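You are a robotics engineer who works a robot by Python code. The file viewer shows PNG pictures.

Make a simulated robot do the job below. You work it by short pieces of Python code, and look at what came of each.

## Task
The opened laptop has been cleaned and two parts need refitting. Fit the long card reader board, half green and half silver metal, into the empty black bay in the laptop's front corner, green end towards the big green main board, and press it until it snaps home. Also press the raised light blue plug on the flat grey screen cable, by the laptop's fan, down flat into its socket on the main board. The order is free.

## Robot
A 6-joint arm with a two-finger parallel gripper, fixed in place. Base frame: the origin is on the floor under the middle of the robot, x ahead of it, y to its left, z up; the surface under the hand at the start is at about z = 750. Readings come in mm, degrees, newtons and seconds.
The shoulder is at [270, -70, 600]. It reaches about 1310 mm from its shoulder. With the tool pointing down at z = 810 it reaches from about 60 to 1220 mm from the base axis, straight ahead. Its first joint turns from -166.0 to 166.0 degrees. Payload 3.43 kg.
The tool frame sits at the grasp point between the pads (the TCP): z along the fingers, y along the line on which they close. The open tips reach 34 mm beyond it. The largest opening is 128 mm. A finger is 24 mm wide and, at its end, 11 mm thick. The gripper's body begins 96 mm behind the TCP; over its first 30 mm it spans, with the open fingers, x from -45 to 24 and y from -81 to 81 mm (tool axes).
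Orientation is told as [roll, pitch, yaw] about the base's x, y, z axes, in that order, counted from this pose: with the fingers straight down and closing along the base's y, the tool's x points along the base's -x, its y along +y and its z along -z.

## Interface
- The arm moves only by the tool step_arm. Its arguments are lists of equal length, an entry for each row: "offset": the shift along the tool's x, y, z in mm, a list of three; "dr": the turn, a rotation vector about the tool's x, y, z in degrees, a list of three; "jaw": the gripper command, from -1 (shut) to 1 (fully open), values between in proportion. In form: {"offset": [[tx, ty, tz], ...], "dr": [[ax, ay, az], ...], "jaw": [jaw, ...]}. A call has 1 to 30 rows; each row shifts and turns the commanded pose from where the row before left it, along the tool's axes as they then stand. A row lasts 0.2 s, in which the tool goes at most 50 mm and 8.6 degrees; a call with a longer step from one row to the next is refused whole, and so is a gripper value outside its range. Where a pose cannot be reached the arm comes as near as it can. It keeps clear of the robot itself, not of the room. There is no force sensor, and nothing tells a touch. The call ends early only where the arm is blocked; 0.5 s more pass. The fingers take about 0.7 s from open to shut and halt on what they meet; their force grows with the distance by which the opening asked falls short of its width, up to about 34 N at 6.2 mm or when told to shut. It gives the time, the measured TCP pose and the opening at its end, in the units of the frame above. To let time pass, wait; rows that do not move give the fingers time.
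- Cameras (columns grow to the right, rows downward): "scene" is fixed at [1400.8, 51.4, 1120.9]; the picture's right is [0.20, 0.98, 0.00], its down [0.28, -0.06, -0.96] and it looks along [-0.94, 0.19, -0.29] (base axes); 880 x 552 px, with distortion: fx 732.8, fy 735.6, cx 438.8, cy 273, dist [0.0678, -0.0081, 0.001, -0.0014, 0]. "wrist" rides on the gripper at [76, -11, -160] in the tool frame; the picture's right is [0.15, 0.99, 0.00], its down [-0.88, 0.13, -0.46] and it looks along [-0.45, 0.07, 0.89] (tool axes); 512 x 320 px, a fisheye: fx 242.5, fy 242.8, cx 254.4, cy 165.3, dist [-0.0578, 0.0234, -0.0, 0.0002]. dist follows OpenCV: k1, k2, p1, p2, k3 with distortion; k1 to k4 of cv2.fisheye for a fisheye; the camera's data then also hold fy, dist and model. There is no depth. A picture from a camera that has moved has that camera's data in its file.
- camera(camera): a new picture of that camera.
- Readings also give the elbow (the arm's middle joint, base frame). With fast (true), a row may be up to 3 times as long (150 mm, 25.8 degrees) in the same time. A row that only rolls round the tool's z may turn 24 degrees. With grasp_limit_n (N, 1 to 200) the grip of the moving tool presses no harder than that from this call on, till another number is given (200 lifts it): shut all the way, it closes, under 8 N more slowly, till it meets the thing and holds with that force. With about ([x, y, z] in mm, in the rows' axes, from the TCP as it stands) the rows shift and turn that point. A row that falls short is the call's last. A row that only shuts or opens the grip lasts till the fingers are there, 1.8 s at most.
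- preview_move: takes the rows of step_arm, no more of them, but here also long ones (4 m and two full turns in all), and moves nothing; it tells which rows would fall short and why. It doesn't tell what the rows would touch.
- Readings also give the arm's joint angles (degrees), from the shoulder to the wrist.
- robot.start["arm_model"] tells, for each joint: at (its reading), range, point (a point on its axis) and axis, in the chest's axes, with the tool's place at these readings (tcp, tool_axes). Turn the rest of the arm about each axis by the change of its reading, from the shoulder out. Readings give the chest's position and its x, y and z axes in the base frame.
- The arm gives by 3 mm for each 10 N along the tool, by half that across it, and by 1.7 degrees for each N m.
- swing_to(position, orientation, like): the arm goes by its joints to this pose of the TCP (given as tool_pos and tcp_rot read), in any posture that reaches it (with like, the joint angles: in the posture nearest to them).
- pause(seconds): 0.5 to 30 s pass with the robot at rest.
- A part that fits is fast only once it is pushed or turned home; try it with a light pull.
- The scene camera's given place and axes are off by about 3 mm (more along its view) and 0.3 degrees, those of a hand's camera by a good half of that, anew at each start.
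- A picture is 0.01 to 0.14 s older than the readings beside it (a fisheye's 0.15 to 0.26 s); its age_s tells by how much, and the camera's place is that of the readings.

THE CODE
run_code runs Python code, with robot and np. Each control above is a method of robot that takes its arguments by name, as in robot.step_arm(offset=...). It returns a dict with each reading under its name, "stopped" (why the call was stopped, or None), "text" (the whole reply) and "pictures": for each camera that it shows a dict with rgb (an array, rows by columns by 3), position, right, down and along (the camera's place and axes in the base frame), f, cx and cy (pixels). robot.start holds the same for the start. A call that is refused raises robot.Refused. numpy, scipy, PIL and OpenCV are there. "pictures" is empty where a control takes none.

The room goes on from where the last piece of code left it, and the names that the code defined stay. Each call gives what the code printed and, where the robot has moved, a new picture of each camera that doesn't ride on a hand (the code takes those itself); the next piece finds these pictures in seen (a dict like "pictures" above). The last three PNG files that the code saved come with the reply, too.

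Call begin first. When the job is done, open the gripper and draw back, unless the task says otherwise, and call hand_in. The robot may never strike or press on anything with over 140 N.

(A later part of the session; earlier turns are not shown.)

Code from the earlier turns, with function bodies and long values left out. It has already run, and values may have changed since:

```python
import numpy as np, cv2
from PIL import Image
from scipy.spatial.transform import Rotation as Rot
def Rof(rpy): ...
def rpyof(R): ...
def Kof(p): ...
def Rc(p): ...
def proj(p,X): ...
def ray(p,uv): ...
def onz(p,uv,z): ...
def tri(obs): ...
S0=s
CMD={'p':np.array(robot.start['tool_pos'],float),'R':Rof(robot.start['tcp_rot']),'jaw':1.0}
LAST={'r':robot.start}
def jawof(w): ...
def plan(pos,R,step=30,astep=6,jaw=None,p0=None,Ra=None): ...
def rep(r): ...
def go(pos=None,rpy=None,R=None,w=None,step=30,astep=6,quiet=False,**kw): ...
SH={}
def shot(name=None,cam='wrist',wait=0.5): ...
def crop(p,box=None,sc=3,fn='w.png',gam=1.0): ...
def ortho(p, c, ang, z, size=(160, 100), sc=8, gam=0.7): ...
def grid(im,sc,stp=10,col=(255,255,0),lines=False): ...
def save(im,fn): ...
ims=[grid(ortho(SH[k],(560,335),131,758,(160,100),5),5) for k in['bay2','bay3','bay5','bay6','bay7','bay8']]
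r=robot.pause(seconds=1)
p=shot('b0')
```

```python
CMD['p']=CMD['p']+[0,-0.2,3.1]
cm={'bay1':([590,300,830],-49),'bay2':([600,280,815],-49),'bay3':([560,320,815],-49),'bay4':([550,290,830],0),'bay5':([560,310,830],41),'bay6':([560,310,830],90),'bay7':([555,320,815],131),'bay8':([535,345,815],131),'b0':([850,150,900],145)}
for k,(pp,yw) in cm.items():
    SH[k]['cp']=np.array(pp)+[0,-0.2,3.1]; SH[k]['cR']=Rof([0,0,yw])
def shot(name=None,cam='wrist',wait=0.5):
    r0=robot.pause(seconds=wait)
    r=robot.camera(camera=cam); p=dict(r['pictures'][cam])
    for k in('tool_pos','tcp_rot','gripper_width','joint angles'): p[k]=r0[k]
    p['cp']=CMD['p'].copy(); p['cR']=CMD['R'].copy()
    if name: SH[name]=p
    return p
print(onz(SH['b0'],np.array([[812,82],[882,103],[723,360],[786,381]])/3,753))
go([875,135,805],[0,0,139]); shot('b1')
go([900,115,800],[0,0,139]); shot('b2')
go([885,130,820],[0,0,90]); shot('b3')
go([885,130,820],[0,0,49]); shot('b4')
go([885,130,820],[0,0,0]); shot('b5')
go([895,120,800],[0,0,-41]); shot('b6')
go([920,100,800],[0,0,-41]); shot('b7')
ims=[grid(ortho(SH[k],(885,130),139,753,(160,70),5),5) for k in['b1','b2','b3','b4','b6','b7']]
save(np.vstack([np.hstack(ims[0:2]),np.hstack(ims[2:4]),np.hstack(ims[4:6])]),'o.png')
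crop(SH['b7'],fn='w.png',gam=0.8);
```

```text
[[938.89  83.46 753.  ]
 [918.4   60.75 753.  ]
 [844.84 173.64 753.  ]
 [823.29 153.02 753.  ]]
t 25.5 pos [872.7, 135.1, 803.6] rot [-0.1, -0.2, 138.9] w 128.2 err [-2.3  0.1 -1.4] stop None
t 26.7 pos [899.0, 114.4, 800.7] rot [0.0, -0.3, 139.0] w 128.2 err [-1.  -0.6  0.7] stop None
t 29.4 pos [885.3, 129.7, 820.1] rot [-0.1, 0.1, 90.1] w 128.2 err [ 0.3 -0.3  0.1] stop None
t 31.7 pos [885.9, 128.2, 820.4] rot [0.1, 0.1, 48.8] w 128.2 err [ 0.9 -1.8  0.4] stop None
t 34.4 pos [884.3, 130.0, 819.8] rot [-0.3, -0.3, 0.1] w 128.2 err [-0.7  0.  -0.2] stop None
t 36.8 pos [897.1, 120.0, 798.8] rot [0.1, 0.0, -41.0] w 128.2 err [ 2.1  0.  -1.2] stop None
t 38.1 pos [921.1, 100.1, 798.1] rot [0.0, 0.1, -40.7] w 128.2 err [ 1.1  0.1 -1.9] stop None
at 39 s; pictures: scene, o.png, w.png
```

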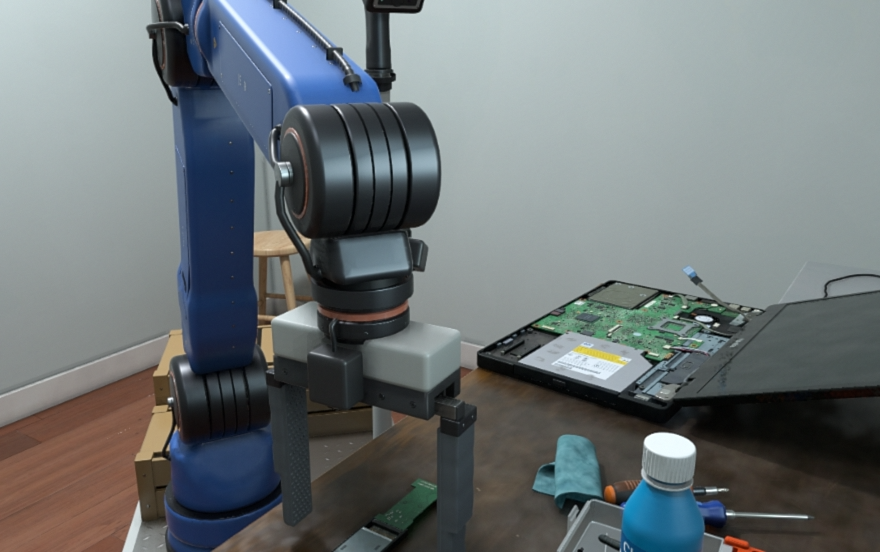

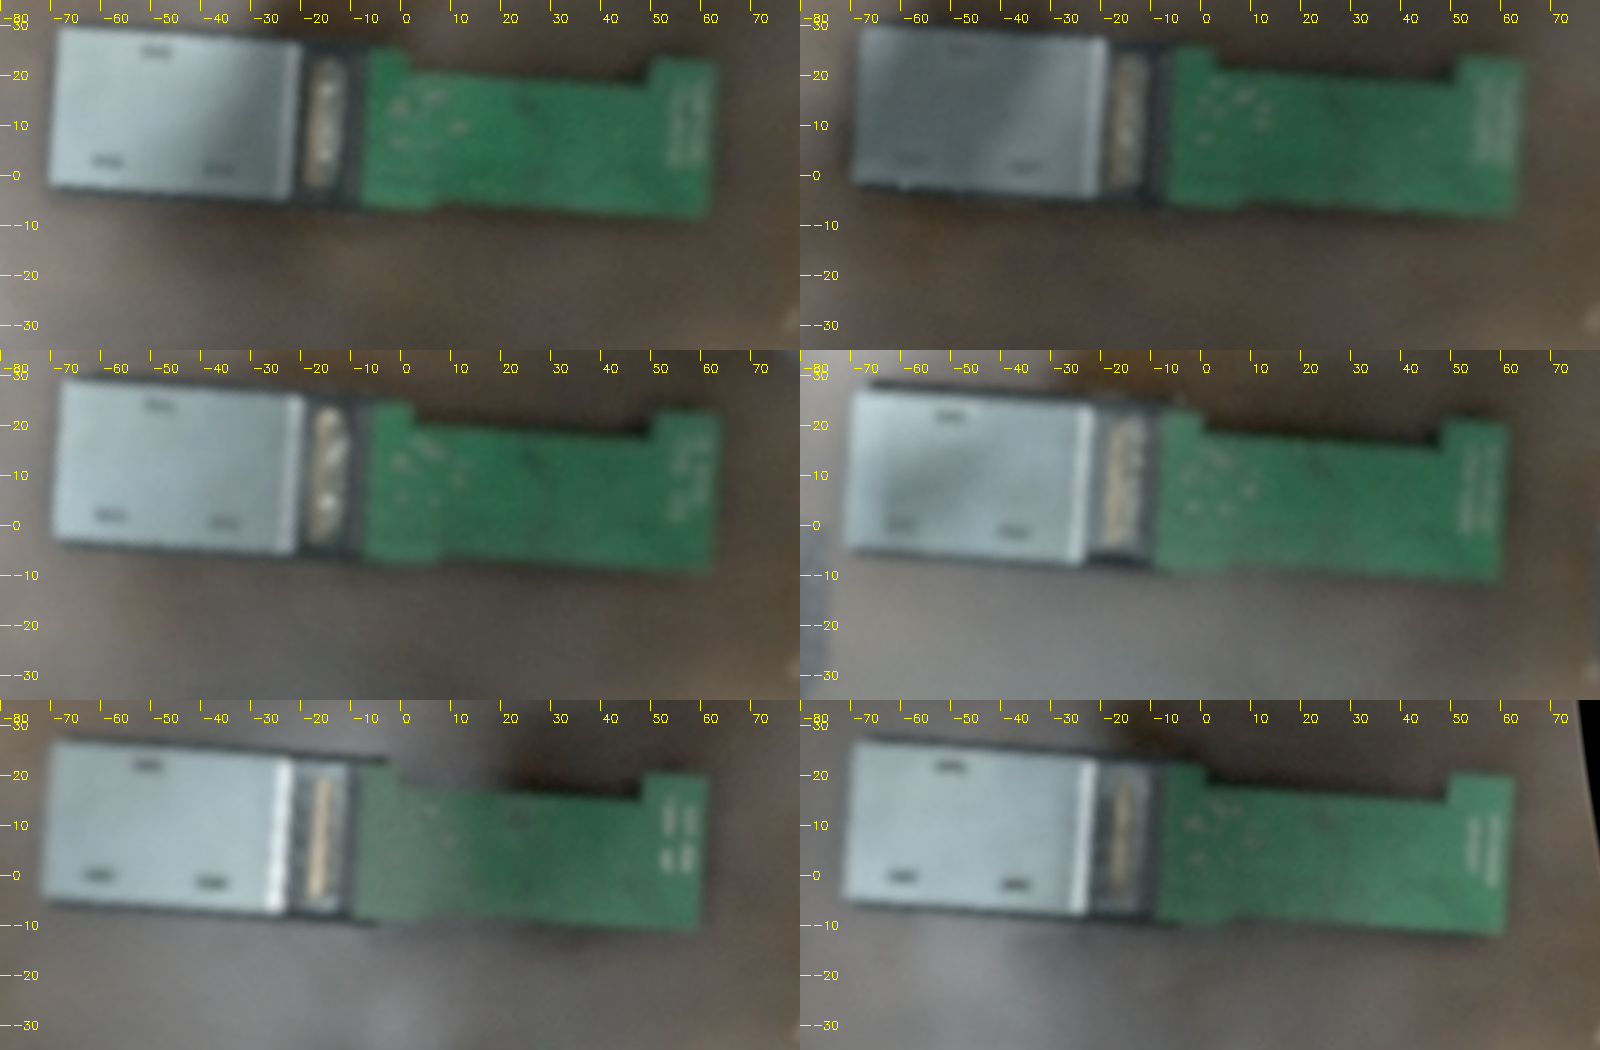

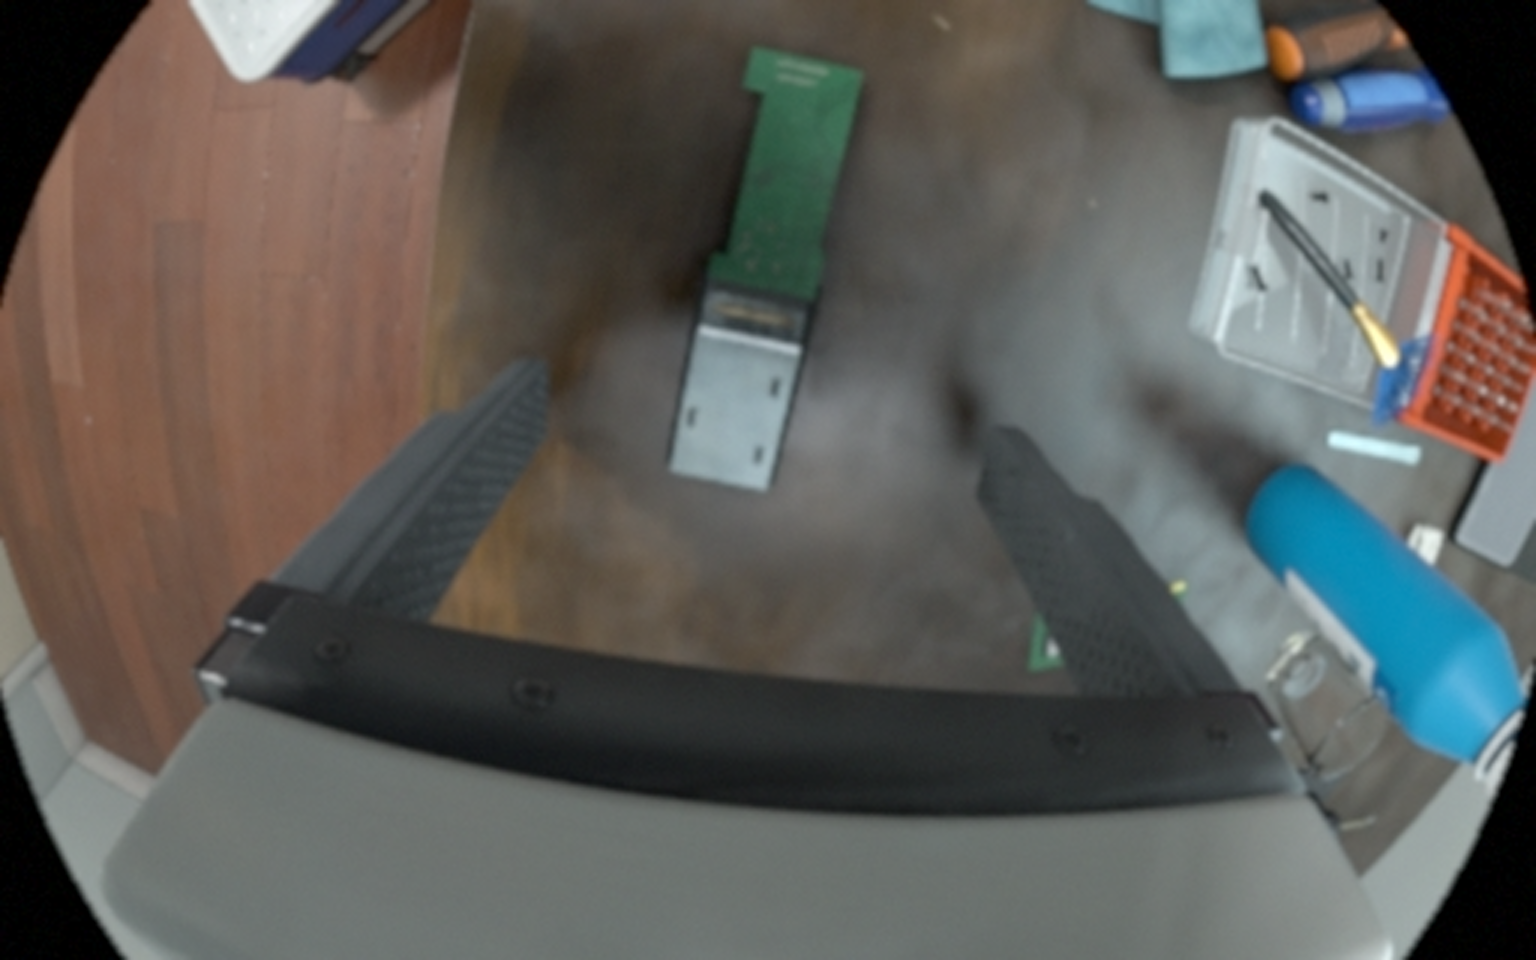

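```python
from scipy.optimize import least_squares
from scipy.sparse import lil_matrix
# nominal hand-eye
Rs=[Rof(p['tcp_rot']).T@Rc(p).T for k,p in SH.items()]
HE_R=Rot.from_matrix(np.array(Rs)).mean().as_matrix()  # columns: cam axes in tool
HE_t=np.array([76,-11,-160.])
print(HE_R*100, np.mean([p['cR'].T@(p['position']-p['cp']) for p in SH.values()],0))
for k,p in SH.items():
    print(k,'read-cmd',np.array(p['tool_pos'])-p['cp'],'cam-cmd',p['position']-(p['cp']+p['cR']@HE_t),np.degrees(Rot.from_matrix(Rc(p).T@(p['cR']@HE_R).T).as_rotvec()),np.degrees(Rot.from_matrix(Rof(p['tcp_rot'])@p['cR'].T).as_rotvec()))
def withpose(p,pos,Rw):
    q=dict(p); q['position']=np.array(pos); q['right'],q['down'],q['along']=Rw.T; return q
HE={'R':HE_R.copy(),'t':HE_t.copy()}
def cal(p): return withpose(p,p['cp']+p['cR']@HE['t'],p['cR']@HE['R'])
MASK=np.zeros((320,512),np.uint8); cv2.circle(MASK,(254,165),245,255,-1)
cv2.fillPoly(MASK,[(np.array([[0,640],[180,640],[250,560],[410,400],[520,340],[570,350],[570,450],[460,610],[760,650],[1050,670],[955,490],[970,410],[1030,410],[1130,490],[1260,670],[1536,900],[1536,960],[0,960]])/3).astype(np.int32)],0)
def patch(p,X,half,sc):
    n=int(half*sc); g=(np.arange(-n,n+1))/sc
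    P=np.array(X)+np.stack([g[None,:]+0*g[:,None],g[:,None]+0*g[None,:],0*g[:,None]+0*g[None,:]],-1)
    uv=proj(p,P.reshape(-1,3)).reshape(2*n+1,2*n+1,2).astype(np.float32)
    ok=cv2.remap(MASK,uv[...,0],uv[...,1],cv2.INTER_NEAREST)
    return cv2.remap(p['rgb'].astype(np.float32),uv[...,0],uv[...,1],cv2.INTER_CUBIC),ok
def match(pr,p,X,half=7,srch=6,sc=3):
    T,ok=patch(pr,X,half,sc)
    if ok.min()==0: return None
    I,ok=patch(p,X,half+srch,sc)
    m=cv2.matchTemplate(I,T,cv2.TM_CCOEFF_NORMED); _,mx,_,(ix,iy)=cv2.minMaxLoc(m)
    if ix in(0,m.shape[1]-1) or iy in(0,m.shape[0]-1): return None
    if ok[iy:iy+T.shape[0],ix:ix+T.shape[1]].min()==0: return None
    f=lambda a,b,c:0.5*(a-c)/(a-2*b+c)
    dx=(ix+f(*m[iy,ix-1:ix+2])-srch*sc)/sc; dy=(iy+f(*m[iy-1:iy+2,ix])-srch*sc)/sc
    return proj(p,np.array(X)+[dx,dy,0])[0],mx
def tracks(names,refs,z,inside,maxn=80):
    out=[];used=[]
    for rf in refs:
        pr=cal(SH[rf]); g=cv2.cvtColor(pr['rgb'],cv2.COLOR_RGB2GRAY)
        c=cv2.goodFeaturesToTrack(g,300,0.01,6,mask=MASK,blockSize=5).reshape(-1,2); n=0
        for uv in c:
            X=onz(pr,uv,z)[0]
            if not inside(X) or any(np.linalg.norm(X-u)<6 for u in used): continue
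            ob={rf:uv.astype(float)}
            for k in names:
                if k==rf: continue
                m=match(pr,cal(SH[k]),X)
                if m and m[1]>0.85: ob[k]=m[0]
            if len(ob)>=3: out.append((X,ob)); used.append(X); n+=1
            if n>=maxn: break
    return out
A=np.radians(131); U=np.array([np.cos(A),np.sin(A),0]); V=np.array([-np.sin(A),np.cos(A),0]); C0=np.array([560,335,0.])
def L(X): X=np.array(X,float); return np.stack([(X-C0)@U,(X-C0)@V,X[...,2]],-1)
def Wd(u,v,z): return C0+u*U+v*V+np.array([0,0,z])
inl=lambda X:-65<L(X)[0]<280 and -190<L(X)[1]<18
T1=tracks([f'bay{i}' for i in range(1,9)],['bay3','bay8','bay5','bay4'],766,inl)
inb=lambda X:np.linalg.norm(X[:2]-[885,130])<130
T2=tracks([f'b{i}' for i in range(0,8)],['b7','b1','b4'],754,inb)
print(len(T1),len(T2),np.mean([len(o) for _,o in T1]))
```

```text
[[ 14.59 -88.07 -45.07]
 [ 98.93  12.98   6.67]
 [ -0.03 -45.56  89.02]] [  75.8   -10.94 -159.51]
bay1 read-cmd [-0.8 -1.5 -1. ] cam-cmd [-1.14  0.96 -1.6 ] [-0.28 -0.14  0.08] [-0.29 -0.12  0.2 ]
bay2 read-cmd [0.3 0.8 0.9] cam-cmd [-0.54  2.06 -1.1 ] [-0.12  0.04  0.13] [-0.07  0.08  0.  ]
bay3 read-cmd [ 0.   2.1 -0.4] cam-cmd [-0.64  1.46 -0.1 ] [-0.2   0.    0.08] [-0.28  0.02 -0.  ]
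bay4 read-cmd [-0.2 -0.4 -0.8] cam-cmd [ 1.4  0.2 -0.1] [-0.18  0.04 -0.03] [-0.1  0.1  0. ]
bay5 read-cmd [ 0.6 -0.6  2. ] cam-cmd [-0.16  1.26  0.3 ] [-0.21 -0.    0.01] [-0.22 -0.06  0.  ]
bay6 read-cmd [-0.8  1.1  0.3] cam-cmd [-1.   0.7  0.1] [-0.16 -0.01 -0.07] [-0.1  0.   0. ]
bay7 read-cmd [ 0.1 -1.7  0.7] cam-cmd [-0.56  0.04 -0.2 ] [-0.01  0.04 -0.  ] [-0.01 -0.14 -0.1 ]
bay8 read-cmd [ 0.8 -0.4 -0.1] cam-cmd [ 1.04 -0.06 -1.  ] [ 0.04 -0.05 -0.13] [-0.09 -0.21 -0.2 ]
b0 read-cmd [0.3 1.5 2.2] cam-cmd [-0.76  2.18  1.5 ] [-0.16 -0.13 -0.17] [-0.14 -0.02 -0.2 ]
b1 read-cmd [-2.4  0.  -1.2] cam-cmd [-1.97  0.46 -1.4 ] [ 0.15 -0.01 -0.03] [ 0.13  0.15 -0.1 ]
b2 read-cmd [-1.1 -0.4  0.7] cam-cmd [-0.87  0.26  0.  ] [ 0.15  0.05 -0.01] [ 0.13  0.15 -0.  ]
b3 read-cmd [ 0.4 -0.5 -0.1] cam-cmd [-0.4  1.   0.6] [-0.06 -0.17  0.08] [-0.1 -0.2  0.2]
b4 read-cmd [ 0.9 -1.8  0.4] cam-cmd [ 2.36 -0.23 -0.2 ] [-0.08  0.12 -0.02] [-0.01  0.14 -0.  ]
b5 read-cmd [-0.6 -0.1 -0.3] cam-cmd [-0.1  0.5 -1.5] [-0.29 -0.22  0.16] [-0.3 -0.3  0.2]
b6 read-cmd [ 2.  -0.1 -1.3] cam-cmd [-0.83 -0.16 -2.6 ] [-0.03 -0.1   0.16] [-0.08  0.07  0.1 ]
b7 read-cmd [ 1.   0.1 -1.9] cam-cmd [-0.73  0.04 -0.6 ] [-0.03  0.1   0.16] [0.  0.  0.3]
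147 30 3.945578231292517
at 39 s; pictures: none, as the robot has not moved
```

```python
def BA(T,sp=0.8,sr=0.15,fixhe=False,verbose=True):
    names=sorted({k for _,o in T for k in o}); nv=len(names); npt=len(T)
    ob={k:([i for i,(X,o) in enumerate(T) if k in o],np.array([o[k] for X,o in T if k in o])) for k in names}
    t0,Rh=(HE['t'],HE['R']) if fixhe else (HE_t,HE_R)
    def cams(x):
        t=t0+x[:3]; R=Rh@Rot.from_rotvec(np.radians(x[3:6])).as_matrix(); out={}
        for j,k in enumerate(names):
            d=x[6+6*j:12+6*j]; p=SH[k]; Rt=Rot.from_rotvec(np.radians(d[3:])).as_matrix()@p['cR']
            out[k]=withpose(p,p['cp']+d[:3]+Rt@t,Rt@R)
        return out,t,R
    def res(x):
        cs,_,_=cams(x); P=x[6+6*nv:].reshape(-1,3); r=[]
        for k in names:
            e=((proj(cs[k],P[ob[k][0]])-ob[k][1])/0.25).ravel()
            r.append(np.sign(e)*np.sqrt(4*np.log1p(e**2/4)))
        r.append(x[:6]/(np.array([2,2,2,.2,.2,.2])*(0.001 if fixhe else 1)))
        r.append((x[6:6+6*nv].reshape(-1,6)/[sp,sp,sp,sr,sr,sr]).ravel())
        return np.concatenate(r)
    x0=np.r_[np.zeros(6+6*nv),np.array([tri([(cal(SH[k]),uv) for k,uv in o.items()])[0] for X,o in T]).ravel()]
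    m=len(res(x0)); Sp=lil_matrix((m,len(x0)),dtype=int); row=0
    for j,k in enumerate(names):
        for i in ob[k][0]:
            Sp[row:row+2,:6]=1; Sp[row:row+2,6+6*j:12+6*j]=1; Sp[row:row+2,6+6*nv+3*i:9+6*nv+3*i]=1; row+=2
    nobs=row
    for i in range(6+6*nv): Sp[row+i,i]=1
    from scipy.optimize._numdiff import approx_derivative,group_columns
    from scipy.sparse import identity
    from scipy.sparse.linalg import spsolve
    Sp=Sp.tocsr(); gr=group_columns(Sp); x=x0; lam=1e-3; r=res(x)
    for it in range(40):
        J=approx_derivative(res,x,method='2-point',abs_step=1e-4,sparsity=(Sp,gr)); H=(J.T@J).tocsc()
        while True:
            dx=-spsolve(H+lam*identity(len(x),format='csc'),J.T@r); r2=res(x+dx)
            if r2@r2<r@r or lam>1e5: break
            lam*=5
        done=r@r-r2@r2<0.02; x=x+dx; r=r2; lam/=5
        if done: break
    cs,t,R=cams(x)
    if verbose:
        cov=np.linalg.inv(H.toarray())
        print('it',it,'rms',np.sqrt(np.mean(r[:nobs]**2))*.25,'he',x[:6],'sd',np.sqrt(np.diag(cov))[:6])
        for j,k in enumerate(names): print(k,len(ob[k][0]),x[6+6*j:12+6*j],' read-cmd',np.array(SH[k]['tool_pos'])-SH[k]['cp'])
    return cs,t,R,x[6+6*nv:].reshape(-1,3)
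cs,t,R,P=BA(T1+T2)
print(np.round(L(P[:len(T1)]),1)[np.argsort(L(P[:len(T1)])[:,0])])
print(P[len(T1):])
```

```text
it 21 rms 0.16510331087579153 he [-1.2  -1.43  0.04  0.02 -0.07  0.01] sd [0.52 0.37 2.   0.07 0.1  0.17]
b0 23 [ 0.63  0.19  0.93  0.03 -0.06 -0.2 ]  read-cmd [0.3 1.5 2.2]
b1 23 [-1.37 -0.26 -0.89 -0.   -0.01 -0.05]  read-cmd [-2.4  0.  -1.2]
b2 15 [-0.5  -0.39 -0.34  0.    0.02 -0.02]  read-cmd [-1.1 -0.4  0.7]
b3 22 [ 0.44  0.46  0.42 -0.01 -0.    0.  ]  read-cmd [ 0.4 -0.5 -0.1]
b4 23 [ 0.45 -0.16  0.73  0.03  0.03 -0.04]  read-cmd [ 0.9 -1.8  0.4]
b5 20 [-0.05  0.46  0.51 -0.01 -0.08  0.15]  read-cmd [-0.6 -0.1 -0.3]
b6 23 [ 0.53 -0.01 -0.98 -0.04  0.03  0.04]  read-cmd [ 2.  -0.1 -1.3]
b7 27 [-0.12 -0.27 -0.37 -0.01 -0.    0.14]  read-cmd [ 1.   0.1 -1.9]
bay1 108 [-0.5   0.04  0.22 -0.15 -0.05  0.1 ]  read-cmd [-0.8 -1.5 -1. ]
bay2 93 [-0.88  1.1  -0.31  0.14  0.03  0.06]  read-cmd [0.3 0.8 0.9]
bay3 108 [-0.85  0.42  0.49 -0.03  0.03  0.1 ]  read-cmd [ 0.   2.1 -0.4]
bay4 69 [ 1.5  -0.92 -0.42 -0.01  0.01 -0.12]  read-cmd [-0.2 -0.4 -0.8]
bay5 21 [ 0.42 -0.08 -0.11  0.07  0.05  0.  ]  read-cmd [ 0.6 -0.6  2. ]
bay6 38 [-0.32  0.96 -0.37  0.07  0.04 -0.01]  read-cmd [-0.8  1.1  0.3]
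bay7 51 [ 0.01 -0.97  0.45 -0.03 -0.07 -0.08]  read-cmd [ 0.1 -1.7  0.7]
bay8 92 [ 0.64 -0.53  0.06 -0.08 -0.06 -0.09]  read-cmd [ 0.8 -0.4 -0.1]
[[ -64.1 -161.2  773.9]
 [ -62.8  -34.5  774. ]
 [ -62.4  -35.6  774.2]
 [ -61.8   18.2  769.9]
 [ -61.7 -179.3  772.6]
 [ -54.4   15.8  770.4]
 [ -51.9 -179.8  771.4]
 [ -50.6   15.   770.3]
 [ -48.  -170.5  769.6]
 [ -45.8 -135.7  773.4]
 [ -45.5 -182.5  771.4]
 [ -45.4 -120.5  774.6]
 [ -45.4  -55.5  774.2]
 [ -42.   -91.4  774.6]
 [ -40.   -22.7  770.1]
 [ -39.5  -54.5  774.4]
 [ -39.4    2.1  769.8]
 [ -37.9  -46.   775.5]
 [ -36.   -73.1  774.6]
 [ -35.2 -108.5  770.7]
 [ -34.9  -82.8  774.7]
 [ -34.8  -93.7  775.1]
 [ -34.7  -21.3  770. ]
 [ -34.1    2.1  769.7]
 [ -32.5 -167.7  772.1]
 [ -32.5  -13.9  766.9]
 [ -31.2 -167.5  772.4]
 [ -30.9 -176.5  775.8]
 [ -30.6  -70.7  774.6]
 [ -22.6 -169.6  771.6]
 [ -20.3 -112.7  774. ]
 [ -20.3   18.3  770.6]
 [ -17.5  -54.4  776.2]
 [ -15.2  -93.6  774.6]
 [ -14.8 -111.9  775. ]
 [ -14.4  -48.7  775.8]
 [ -13.5  -84.2  774.5]
 [ -12.3   15.8  769.7]
 [ -11.8  -58.3  776.2]
 [  -8.7  -73.   774.4]
 [  -7.1  -83.8  774.7]
 [  -6.6 -166.5  773.7]
 [  -5.9 -167.1  773.2]
 [  -4.   -93.   774.9]
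 [  -0.6 -102.7  774.7]
 [   1.   -79.6  774.7]
 [   1.3  -71.2  775. ]
 [   1.6   15.   769.9]
 [   2.6 -134.7  775. ]
 [   8.     3.2  767.4]
 [   8.2  -20.   767.6]
 [  13.9 -127.7  774.4]
 [  14.7 -127.7  774.7]
 [  16.3   18.   770.8]
 [  21.2 -182.2  772.7]
 [  21.8 -124.3  775. ]
 [  22.2 -135.8  774.2]
 [  22.7 -136.   774.3]
 [  26.7 -161.8  774.2]
 [  27.2  -80.9  774.3]
 [  27.4 -161.1  774.8]
 [  30.1 -178.2  773. ]
 [  32.8  -70.6  774.3]
 [  34.4  -77.7  774.3]
 [  35.4   17.2  770.8]
 [  43.1 -148.5  770.3]
 [  45.4   15.4  770.6]
 [  46.1  -30.5  770.1]
 [  46.9  -30.4  771.3]
 [  48.6 -172.6  771.9]
 [  49.3 -144.5  771.9]
 [  51.4  -36.6  774.2]
 [  51.4 -162.1  770.9]
 [  52.  -161.5  771. ]
 [  56.9 -130.7  773.2]
 [  58.6    2.3  772.2]
 [  58.9  -13.3  772.3]
 [  59.   -26.8  770.6]
 [  59.3  -12.7  772.4]
 [  59.4  -36.2  773.8]
 [  59.6    2.2  772. ]
 [  60.5 -147.   773.2]
 [  61.2   12.9  771.1]
 [  65.1 -137.   772.6]
 [  65.2 -104.4  773.1]
 [  66.5  -77.8  772.8]
 [  69.3  -31.3  771.1]
 [  70.1  -94.3  771.7]
 [  70.4  -60.5  772.2]
 [  73.5    4.   771.3]
 [  73.8  -15.3  771.1]
 [  74.8  -42.2  771. ]
 [  75.   -37.1  771.1]
 [  75.3 -166.7  772.6]
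 [  77.4  -95.2  771.1]
 [  78.7   -8.4  771. ]
 [  80.   -24.4  771.1]
 [  80.6 -111.8  770.9]
 [  80.7   -0.1  770.9]
 [  81.5  -60.9  770.3]
 [  81.5 -130.5  772.2]
 [  82.9   12.   771.1]
 [  83.4   -0.4  771. ]
 [  84.    13.   771.2]
 [  84.1  -80.8  771.8]
 [  84.5   -4.7  771.1]
 [  85.  -181.9  773.8]
 [  85.1 -165.   772.4]
 [  85.8 -105.4  770.9]
 [  86.5  -46.8  770.9]
 [  86.6 -155.2  773.4]
 [  86.6 -128.   768.8]
 [  87.7  -26.3  770.8]
 [  90.7  -57.8  771. ]
 [  91.1  -23.1  771.1]
 [  91.1  -99.5  770.8]
 [  91.3  -81.4  772.2]
 [  91.6  -41.2  770.9]
 [  91.7  -98.7  770.4]
 [  92.5   -3.6  771.3]
 [  92.5 -119.2  770.8]
 [  93.8 -153.4  772.9]
 [  93.9  -52.2  771.1]
 [  94.    12.   771.1]
 [  95.1  -36.   770.7]
 [  95.9 -178.9  773.9]
 [  97.  -131.7  771. ]
 [  98.  -168.4  773.1]
 [  98.8  -42.8  771.2]
 [  98.8  -69.   772.5]
 [ 100.1    6.5  771.4]
 [ 100.2  -24.6  771.3]
 [ 100.5 -117.8  770.4]
 [ 101.   -25.6  771.2]
 [ 102.   -42.   771.1]
 [ 102.6  -53.1  771.1]
 [ 103.2  -65.7  771.6]
 [ 103.4   -2.   770.7]
 [ 106.5 -159.4  770.7]
 [ 110.2 -149.2  770.9]
 [ 110.4 -164.7  771.6]
 [ 112.8 -173.8  772.1]
 [ 113.8 -120.9  771.1]
 [ 117.4 -161.8  771. ]
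 [ 118.1 -151.7  771.3]
 [ 125.6 -164.2  771.6]
 [ 125.8 -173.1  772.9]]
[[906.63 117.15 759.16]
 [887.53  97.55 759.54]
 [938.28  85.73 759.59]
 [915.29 103.56 759.54]
 [917.88  67.33 760.09]
 [930.66  88.48 759.13]
 [905.71  82.23 759.77]
 [926.18  92.43 759.52]
 [839.96 147.34 758.95]
 [881.52 106.32 756.78]
 [898.91 122.71 758.7 ]
 [828.56 153.77 759.06]
 [843.46 166.17 758.97]
 [848.72 173.23 759.64]
 [871.35 115.81 759.53]
 [889.32 104.55 759.03]
 [921.33 112.39 752.52]
 [835.8  155.49 759.04]
 [888.48 109.67 757.71]
 [912.92 218.67 754.56]
 [908.75  78.64 760.02]
 [894.06 129.03 759.47]
 [844.24 162.48 758.72]
 [918.46 102.64 760.25]
 [843.69 203.93 752.94]
 [915.55  73.01 759.43]
 [889.61  89.09 755.08]
 [876.23 110.34 758.15]
 [780.32 195.08 752.41]
 [909.87  69.58 760.63]]
at 39 s; pictures: none, as the robot has not moved
```

```python
HE['t']=t; HE['R']=R; CS=dict(cs)
def mosaic(cams,c,ang,z,size,sc,gam=0.7,sharp=1.0):
    a=np.radians(ang); u=np.array([np.cos(a),np.sin(a),0]); v=np.array([-np.sin(a),np.cos(a),0])
    W,H=int(size[0]*sc),int(size[1]*sc)
    xs=(np.arange(W)-W/2)/sc; ys=-(np.arange(H)-H/2)/sc
    X=np.array([c[0],c[1],z])+xs[None,:,None]*u+ys[:,None,None]*v
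    acc=0;ws=1e-6
    for p in cams:
        uv=proj(p,X.reshape(-1,3)).reshape(H,W,2).astype(np.float32)
        w=cv2.remap(MASK,uv[...,0],uv[...,1],cv2.INTER_LINEAR)[...,None]/255.
        acc=acc+w*cv2.remap(p['rgb'].astype(np.float32),uv[...,0],uv[...,1],cv2.INTER_CUBIC); ws=ws+w
    im=acc/ws
    im=im+sharp*(im-cv2.GaussianBlur(im,(0,0),sc*1.0))
    return (255*(np.clip(im,0,255)/255.)**gam).astype(np.uint8)
m1=grid(mosaic([CS[f'bay{i}'] for i in(1,2,3,4,6,7,8)],C0,131,770.5,(170,90),9),9)
m2=grid(mosaic([CS[f'b{i}'] for i in range(1,8)],(880,122),136.3,759.3,(170,50),9),9)
save(np.vstack([m1,m2]),'o.png')
crop(S0,(320,465,460,552),10,'s.png',0.7)
crop(S0,(470,305,610,392),10,'s2.png',0.6);
```

```text
at 39 s; pictures: o.png, s.png, s2.png
```

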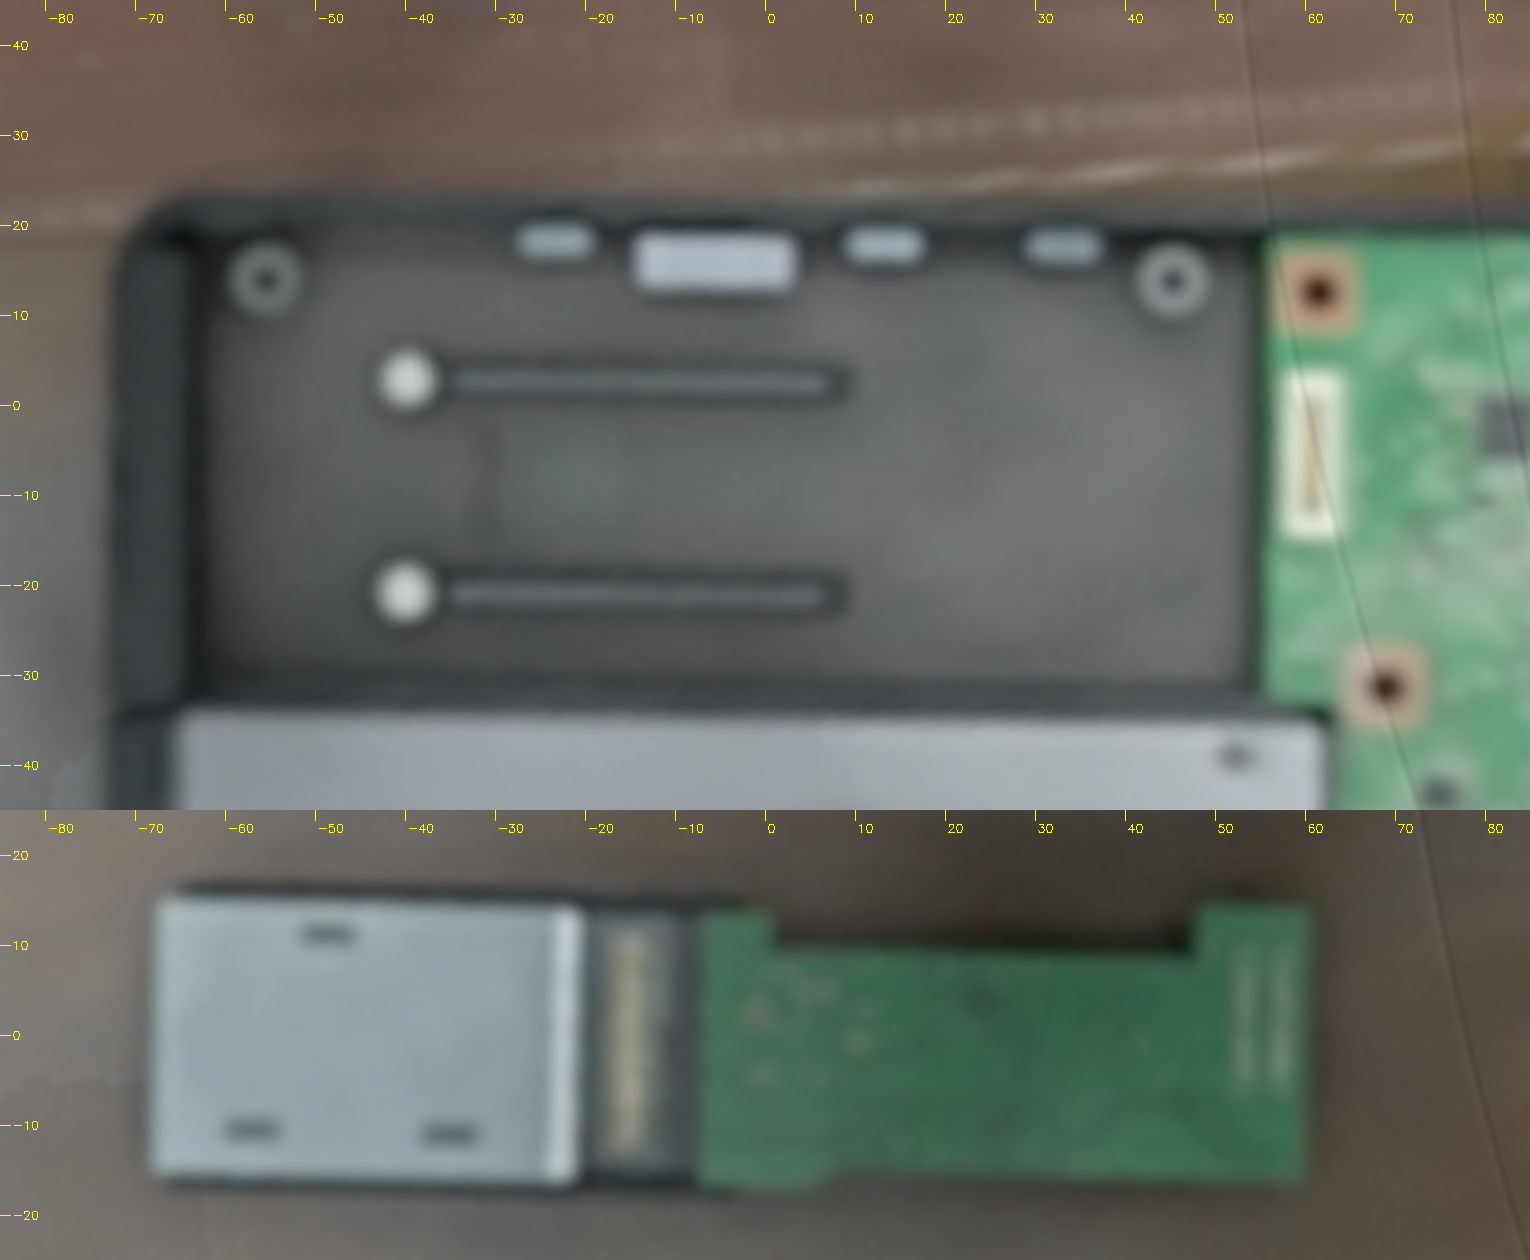

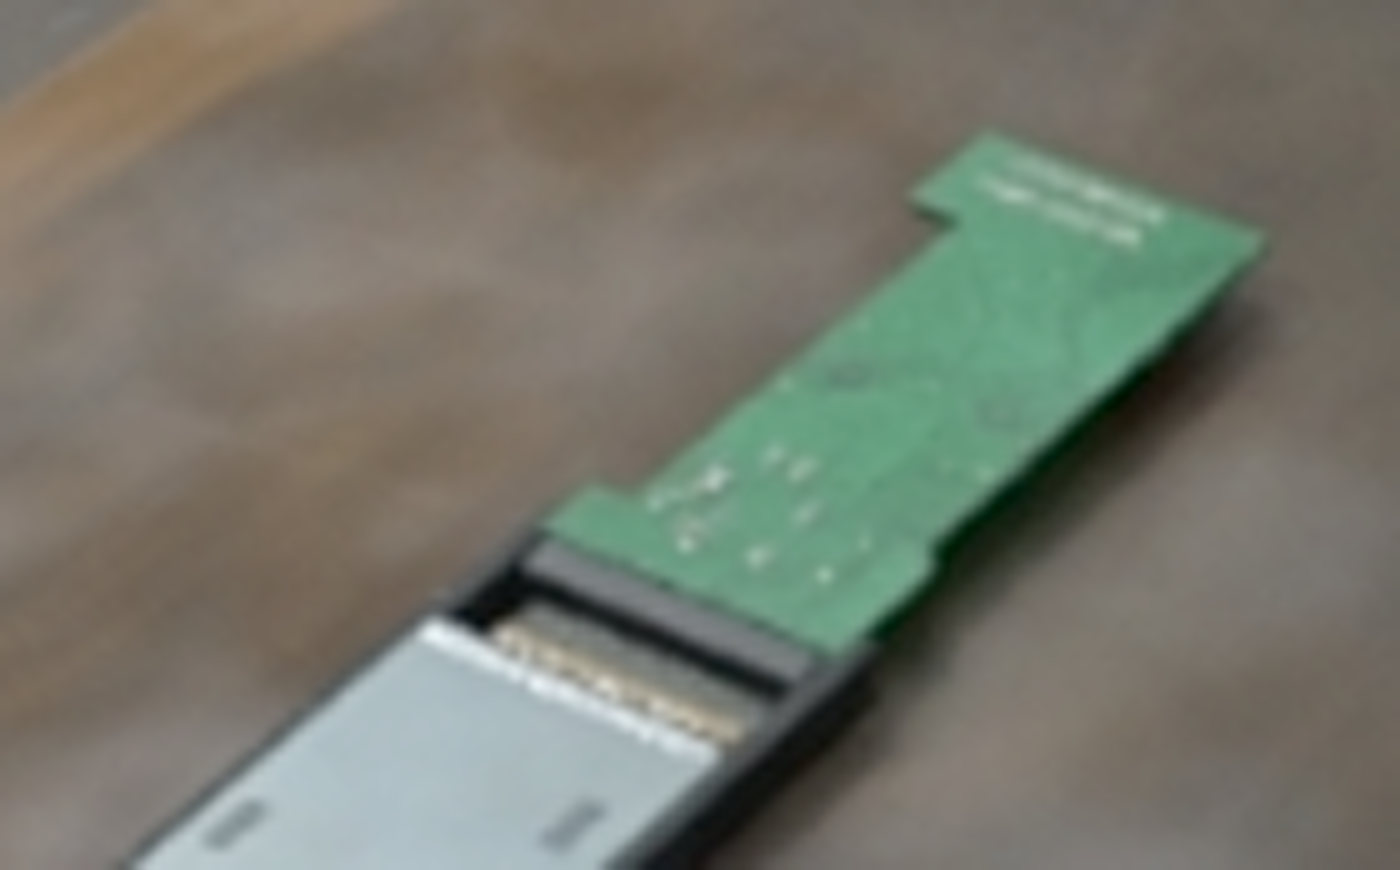

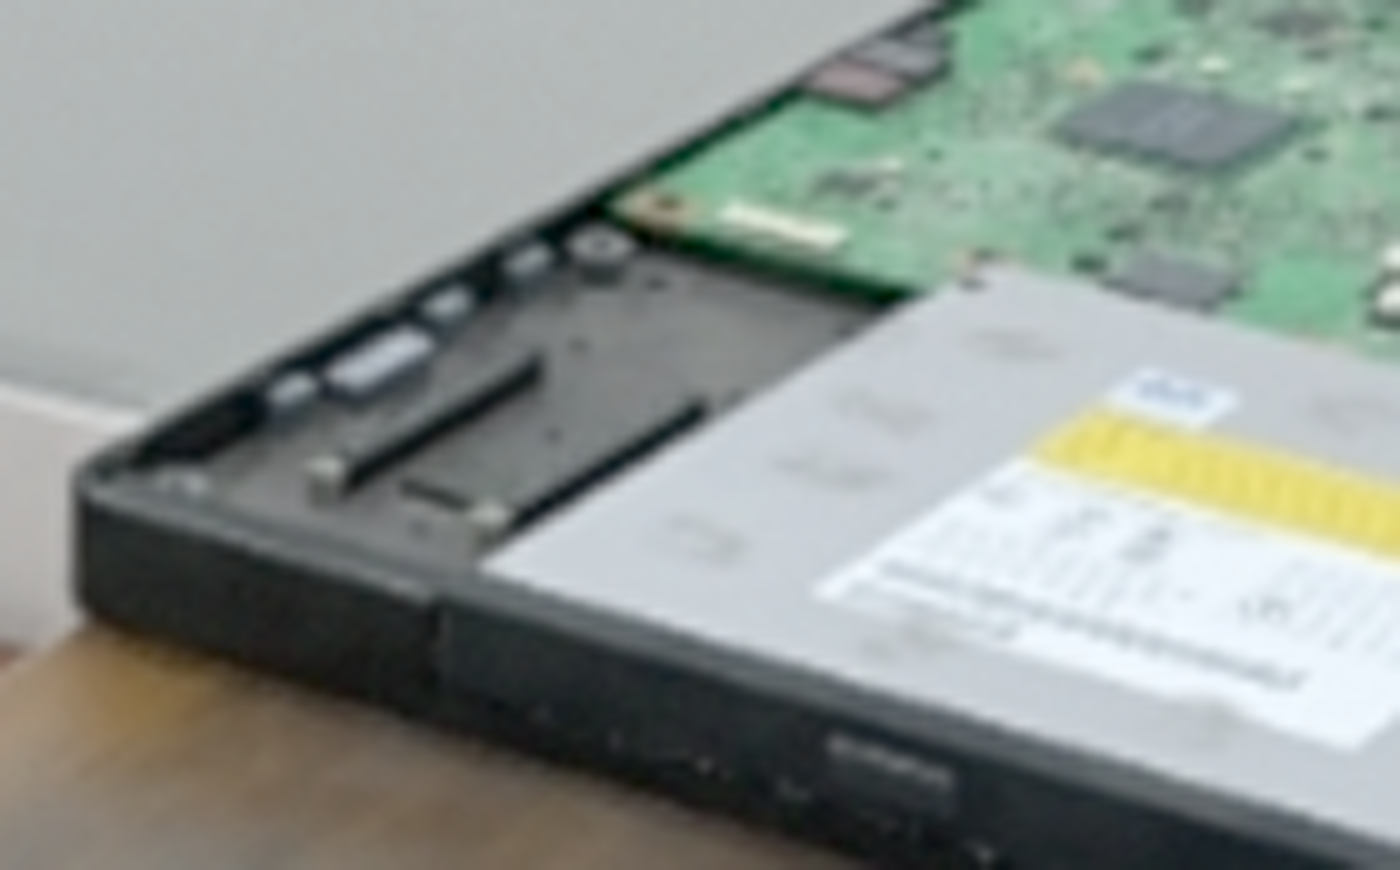

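```python
def toolcam(p): return withpose(p,HE['t'],HE['R'])
def draw(im,uv,box,sc,col=(255,0,0),closed=False,line=False):
    q=((np.array(uv)+0.5-np.array(box[:2]))*sc-0.5)
    if line: cv2.polylines(im,[(q*16).astype(np.int32)],closed,col,1,cv2.LINE_AA,4)
    else:
        for a in q: cv2.circle(im,(int(round(a[0])),int(round(a[1]))),2,col,-1)
    return im
avg=np.mean([SH[k]['rgb'].astype(float) for k in SH],0)
p=toolcam(SH['b0']); p['rgb']=avg.astype(np.uint8)
box=(150,100,370,190); im=crop(p,box,7,None,0.7)
for sgn in(-1,1):
    draw(im,proj(p,[[12,sgn*64.1,10],[12,sgn*64.1,34],[-12,sgn*64.1,34],[-12,sgn*64.1,10]]),box,7,line=True)
    draw(im,proj(p,[[12,sgn*64.1,34],[12,sgn*75.1,34]]),box,7,(255,255,0),line=True)
save(im,'w.png')
go([920,100,880])
go([1000,100,930],[0,0,80],w=35)
q=shot('sf1','scene'); crop(q,(330,270,560,500),5,'s.png',0.6)
p=toolcam(shot('f35')); im=crop(p,box,7,None,0.7); h=p['gripper_width']/2
for sgn in(-1,1):
    draw(im,proj(p,[[12,sgn*h,10],[12,sgn*h,34],[-12,sgn*h,34],[-12,sgn*h,10]]),box,7,line=True)
    draw(im,proj(p,[[12,sgn*h,34],[12,sgn*(h+11),34]]),box,7,(255,255,0),line=True)
save(im,'w2.png')
```

```text
t 39.6 pos [921.1, 100.8, 881.2] rot [0.0, 0.0, -40.7] w 128.2 err [1.1 0.8 1.2] stop None
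t 44.3 pos [1001.2, 98.9, 929.5] rot [0.2, -0.2, 80.1] w 34.8 err [ 1.2 -1.1 -0.5] stop None
at 45 s; pictures: scene, w.png, s.png, w2.png
```

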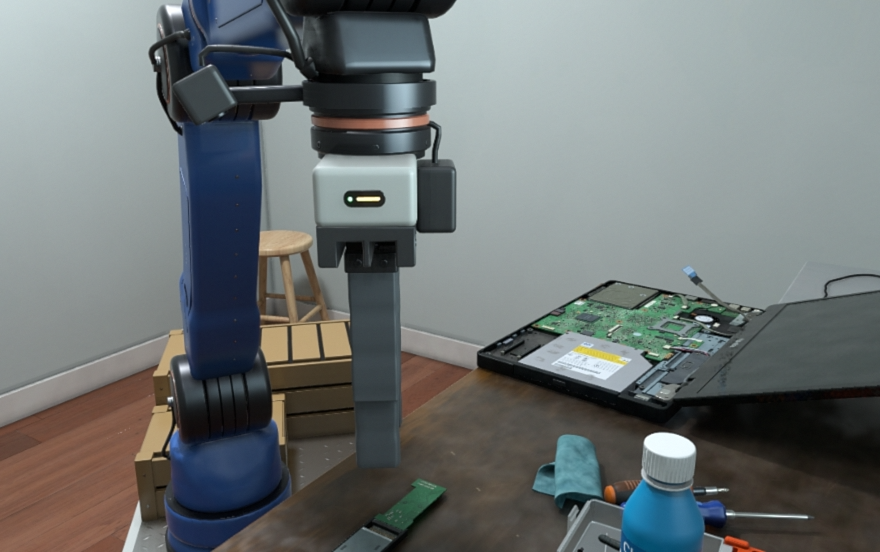

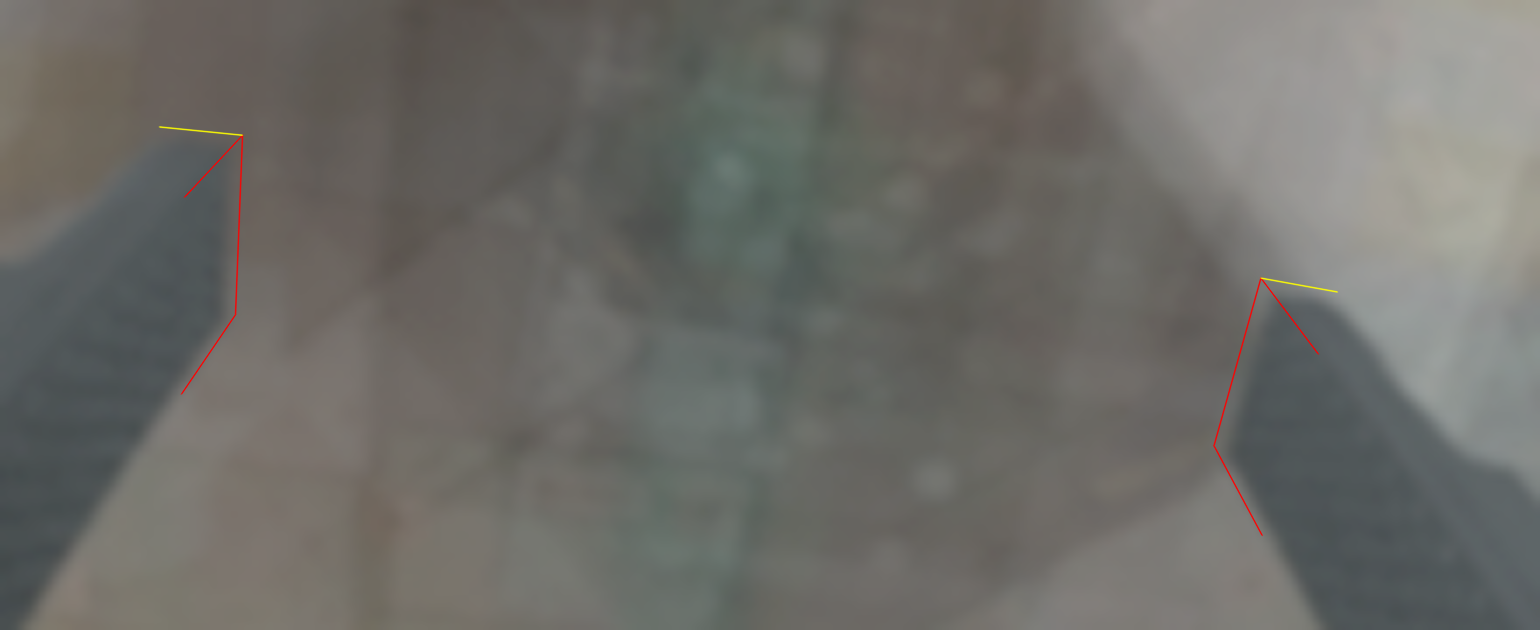

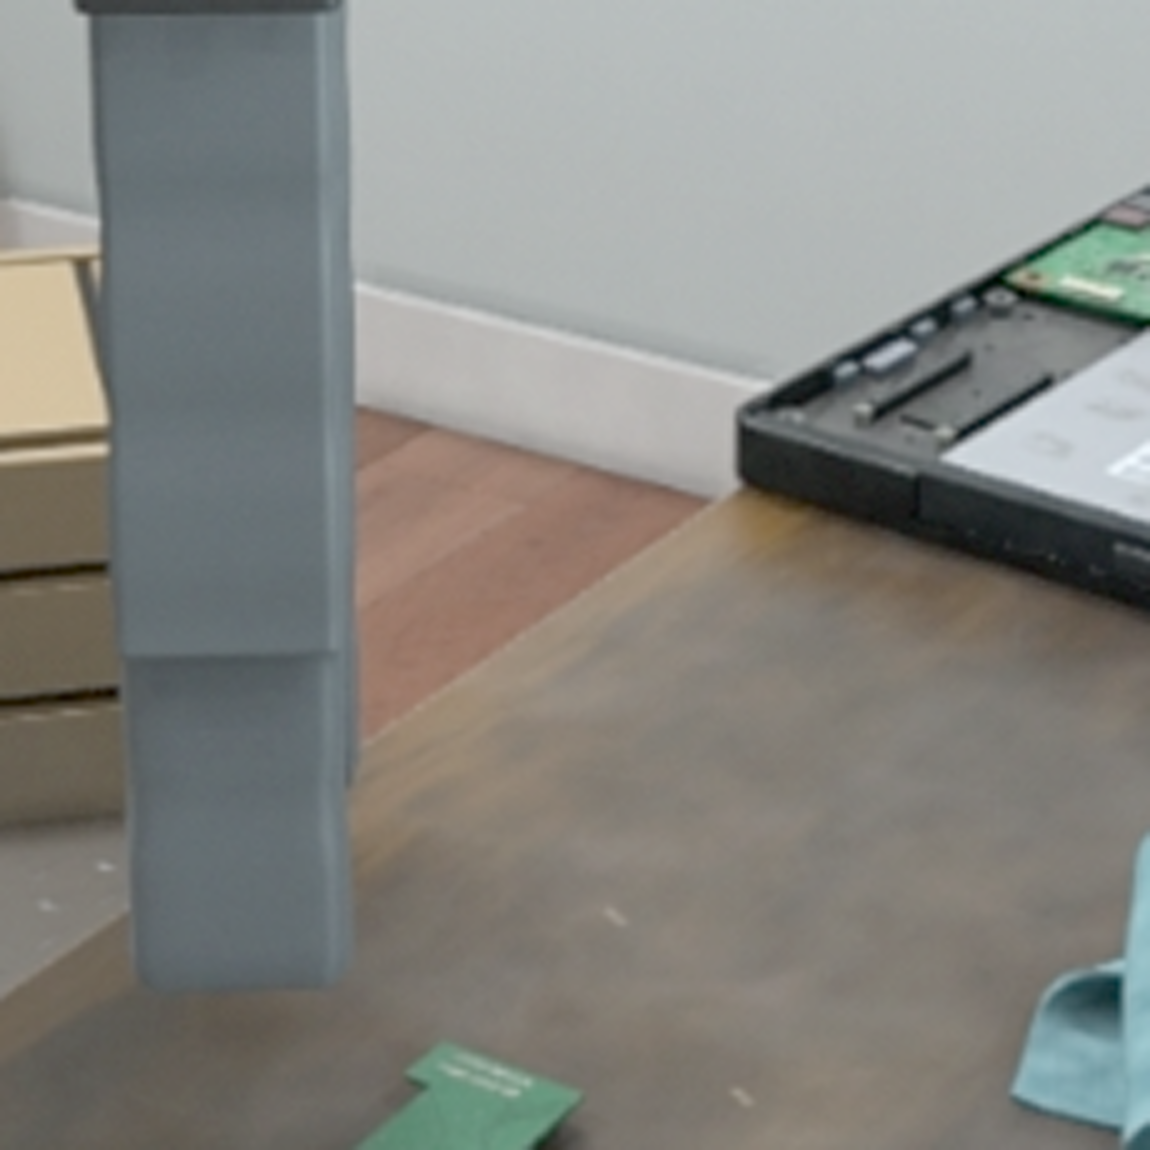

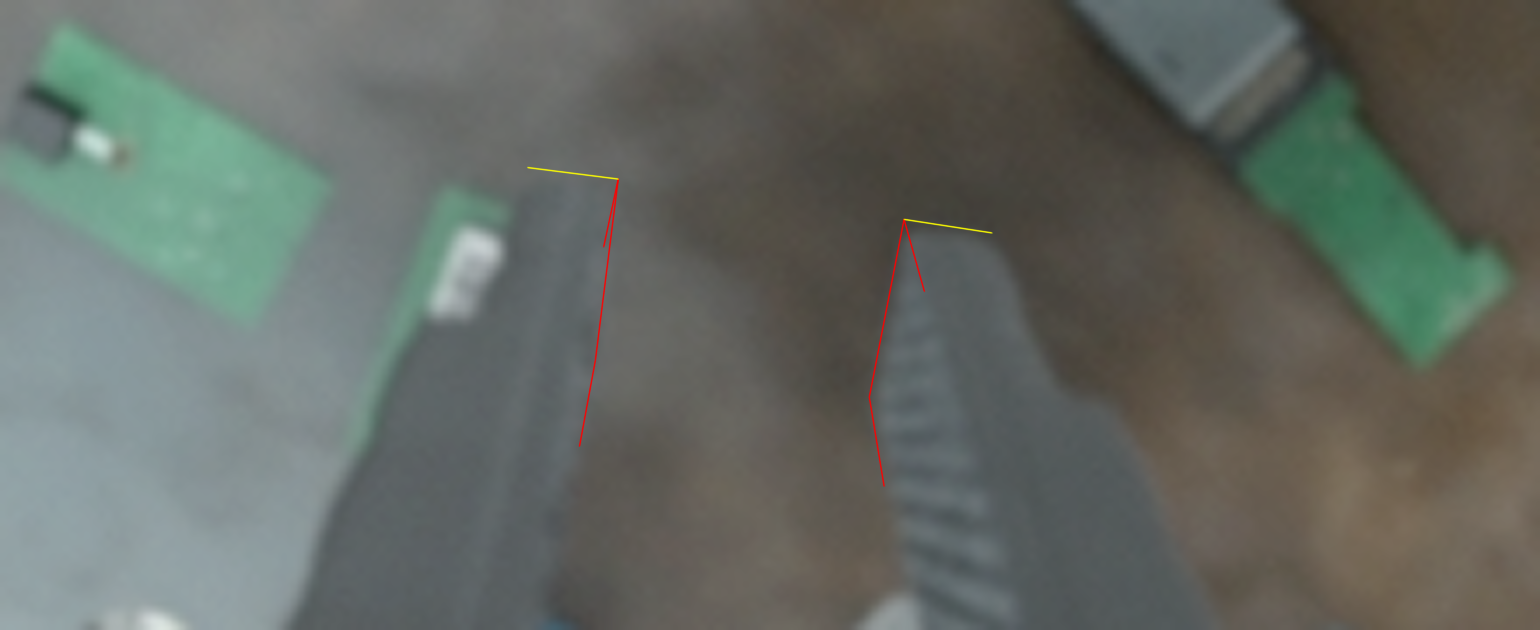

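```python
def track(p0,p1,box,m=25):
    g=lambda p:cv2.cvtColor(p['rgb'],cv2.COLOR_RGB2GRAY).astype(np.float32)
    T=g(p0)[box[1]:box[3],box[0]:box[2]]; x0=max(box[0]-m,0); y0=max(box[1]-m,0)
    I=g(p1)[y0:box[3]+m,x0:box[2]+m]
    r=cv2.matchTemplate(I,T,cv2.TM_CCOEFF_NORMED); _,mx,_,(ix,iy)=cv2.minMaxLoc(r)
    Wm=np.array([[1,0,ix],[0,1,iy]],np.float32)
    try: mx,Wm=cv2.findTransformECC(T,I,Wm,cv2.MOTION_TRANSLATION,(3,50,1e-5),None,3)
    except Exception as e: pass
    return np.array([Wm[0,2]+x0-box[0],Wm[1,2]+y0-box[1]]),mx
go([900,190,900],[0,0,135.5],w=0)
go([880,195,810]); go([880,195,792],step=6)
q0=shot('t0','scene'); shot('tw792')
print(proj(q0,[[880,195,792+110],[880,195,758]]))
c=proj(q0,[[880,195,792+115]])[0].astype(int); tb=(c[0]-45,c[1]-25,c[0]+45,c[1]+25)
for z in (790,788,786,785,784,783,782,781):
    r=go([880,195,z],quiet=True); q=shot(None,'scene'); shot(f'tw{z}')
    d,mx=track(q0,q,tb); print(z,r['tool_pos'],d,round(mx,3))
go([880,195,800],step=6)
crop(q,(350,250,620,552),4,'s.png',0.7);
```

```text
t 47.6 pos [899.2, 192.3, 898.6] rot [-0.2, 0.2, 135.7] w 0.0 err [-0.8  2.3 -1.4] stop None
t 48.8 pos [879.3, 195.2, 810.0] rot [-0.2, 0.1, 135.6] w 0.0 err [-0.7  0.2  0. ] stop None
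t 49.7 pos [880.2, 195.6, 791.9] rot [-0.2, 0.1, 135.6] w 0.0 err [ 0.2  0.6 -0.1] stop None
[[484.33 340.65]
 [481.45 500.93]]
790 [881.0, 195.6, 791.4] [0.65 2.91] 0.999
788 [880.6, 196.5, 787.5] [0.93 5.27] 0.998
786 [880.5, 196.6, 785.1] [1.18 8.78] 0.997
785 [880.2, 194.9, 783.5] [ 0.12 10.32] 0.997
784 [879.7, 196.1, 783.4] [ 0.33 11.18] 0.996
783 [879.7, 196.1, 783.3] [ 1.06 12.11] 0.992
782 [880.0, 196.1, 783.3] [ 1.07 12.01] 0.992
781 [880.0, 196.1, 783.3] [ 0.79 11.79] 0.994
t 63.6 pos [880.1, 196.6, 801.4] rot [-0.2, 0.0, 135.6] w 0.0 err [0.1 1.6 1.4] stop None
at 64 s; pictures: scene, s.png
```

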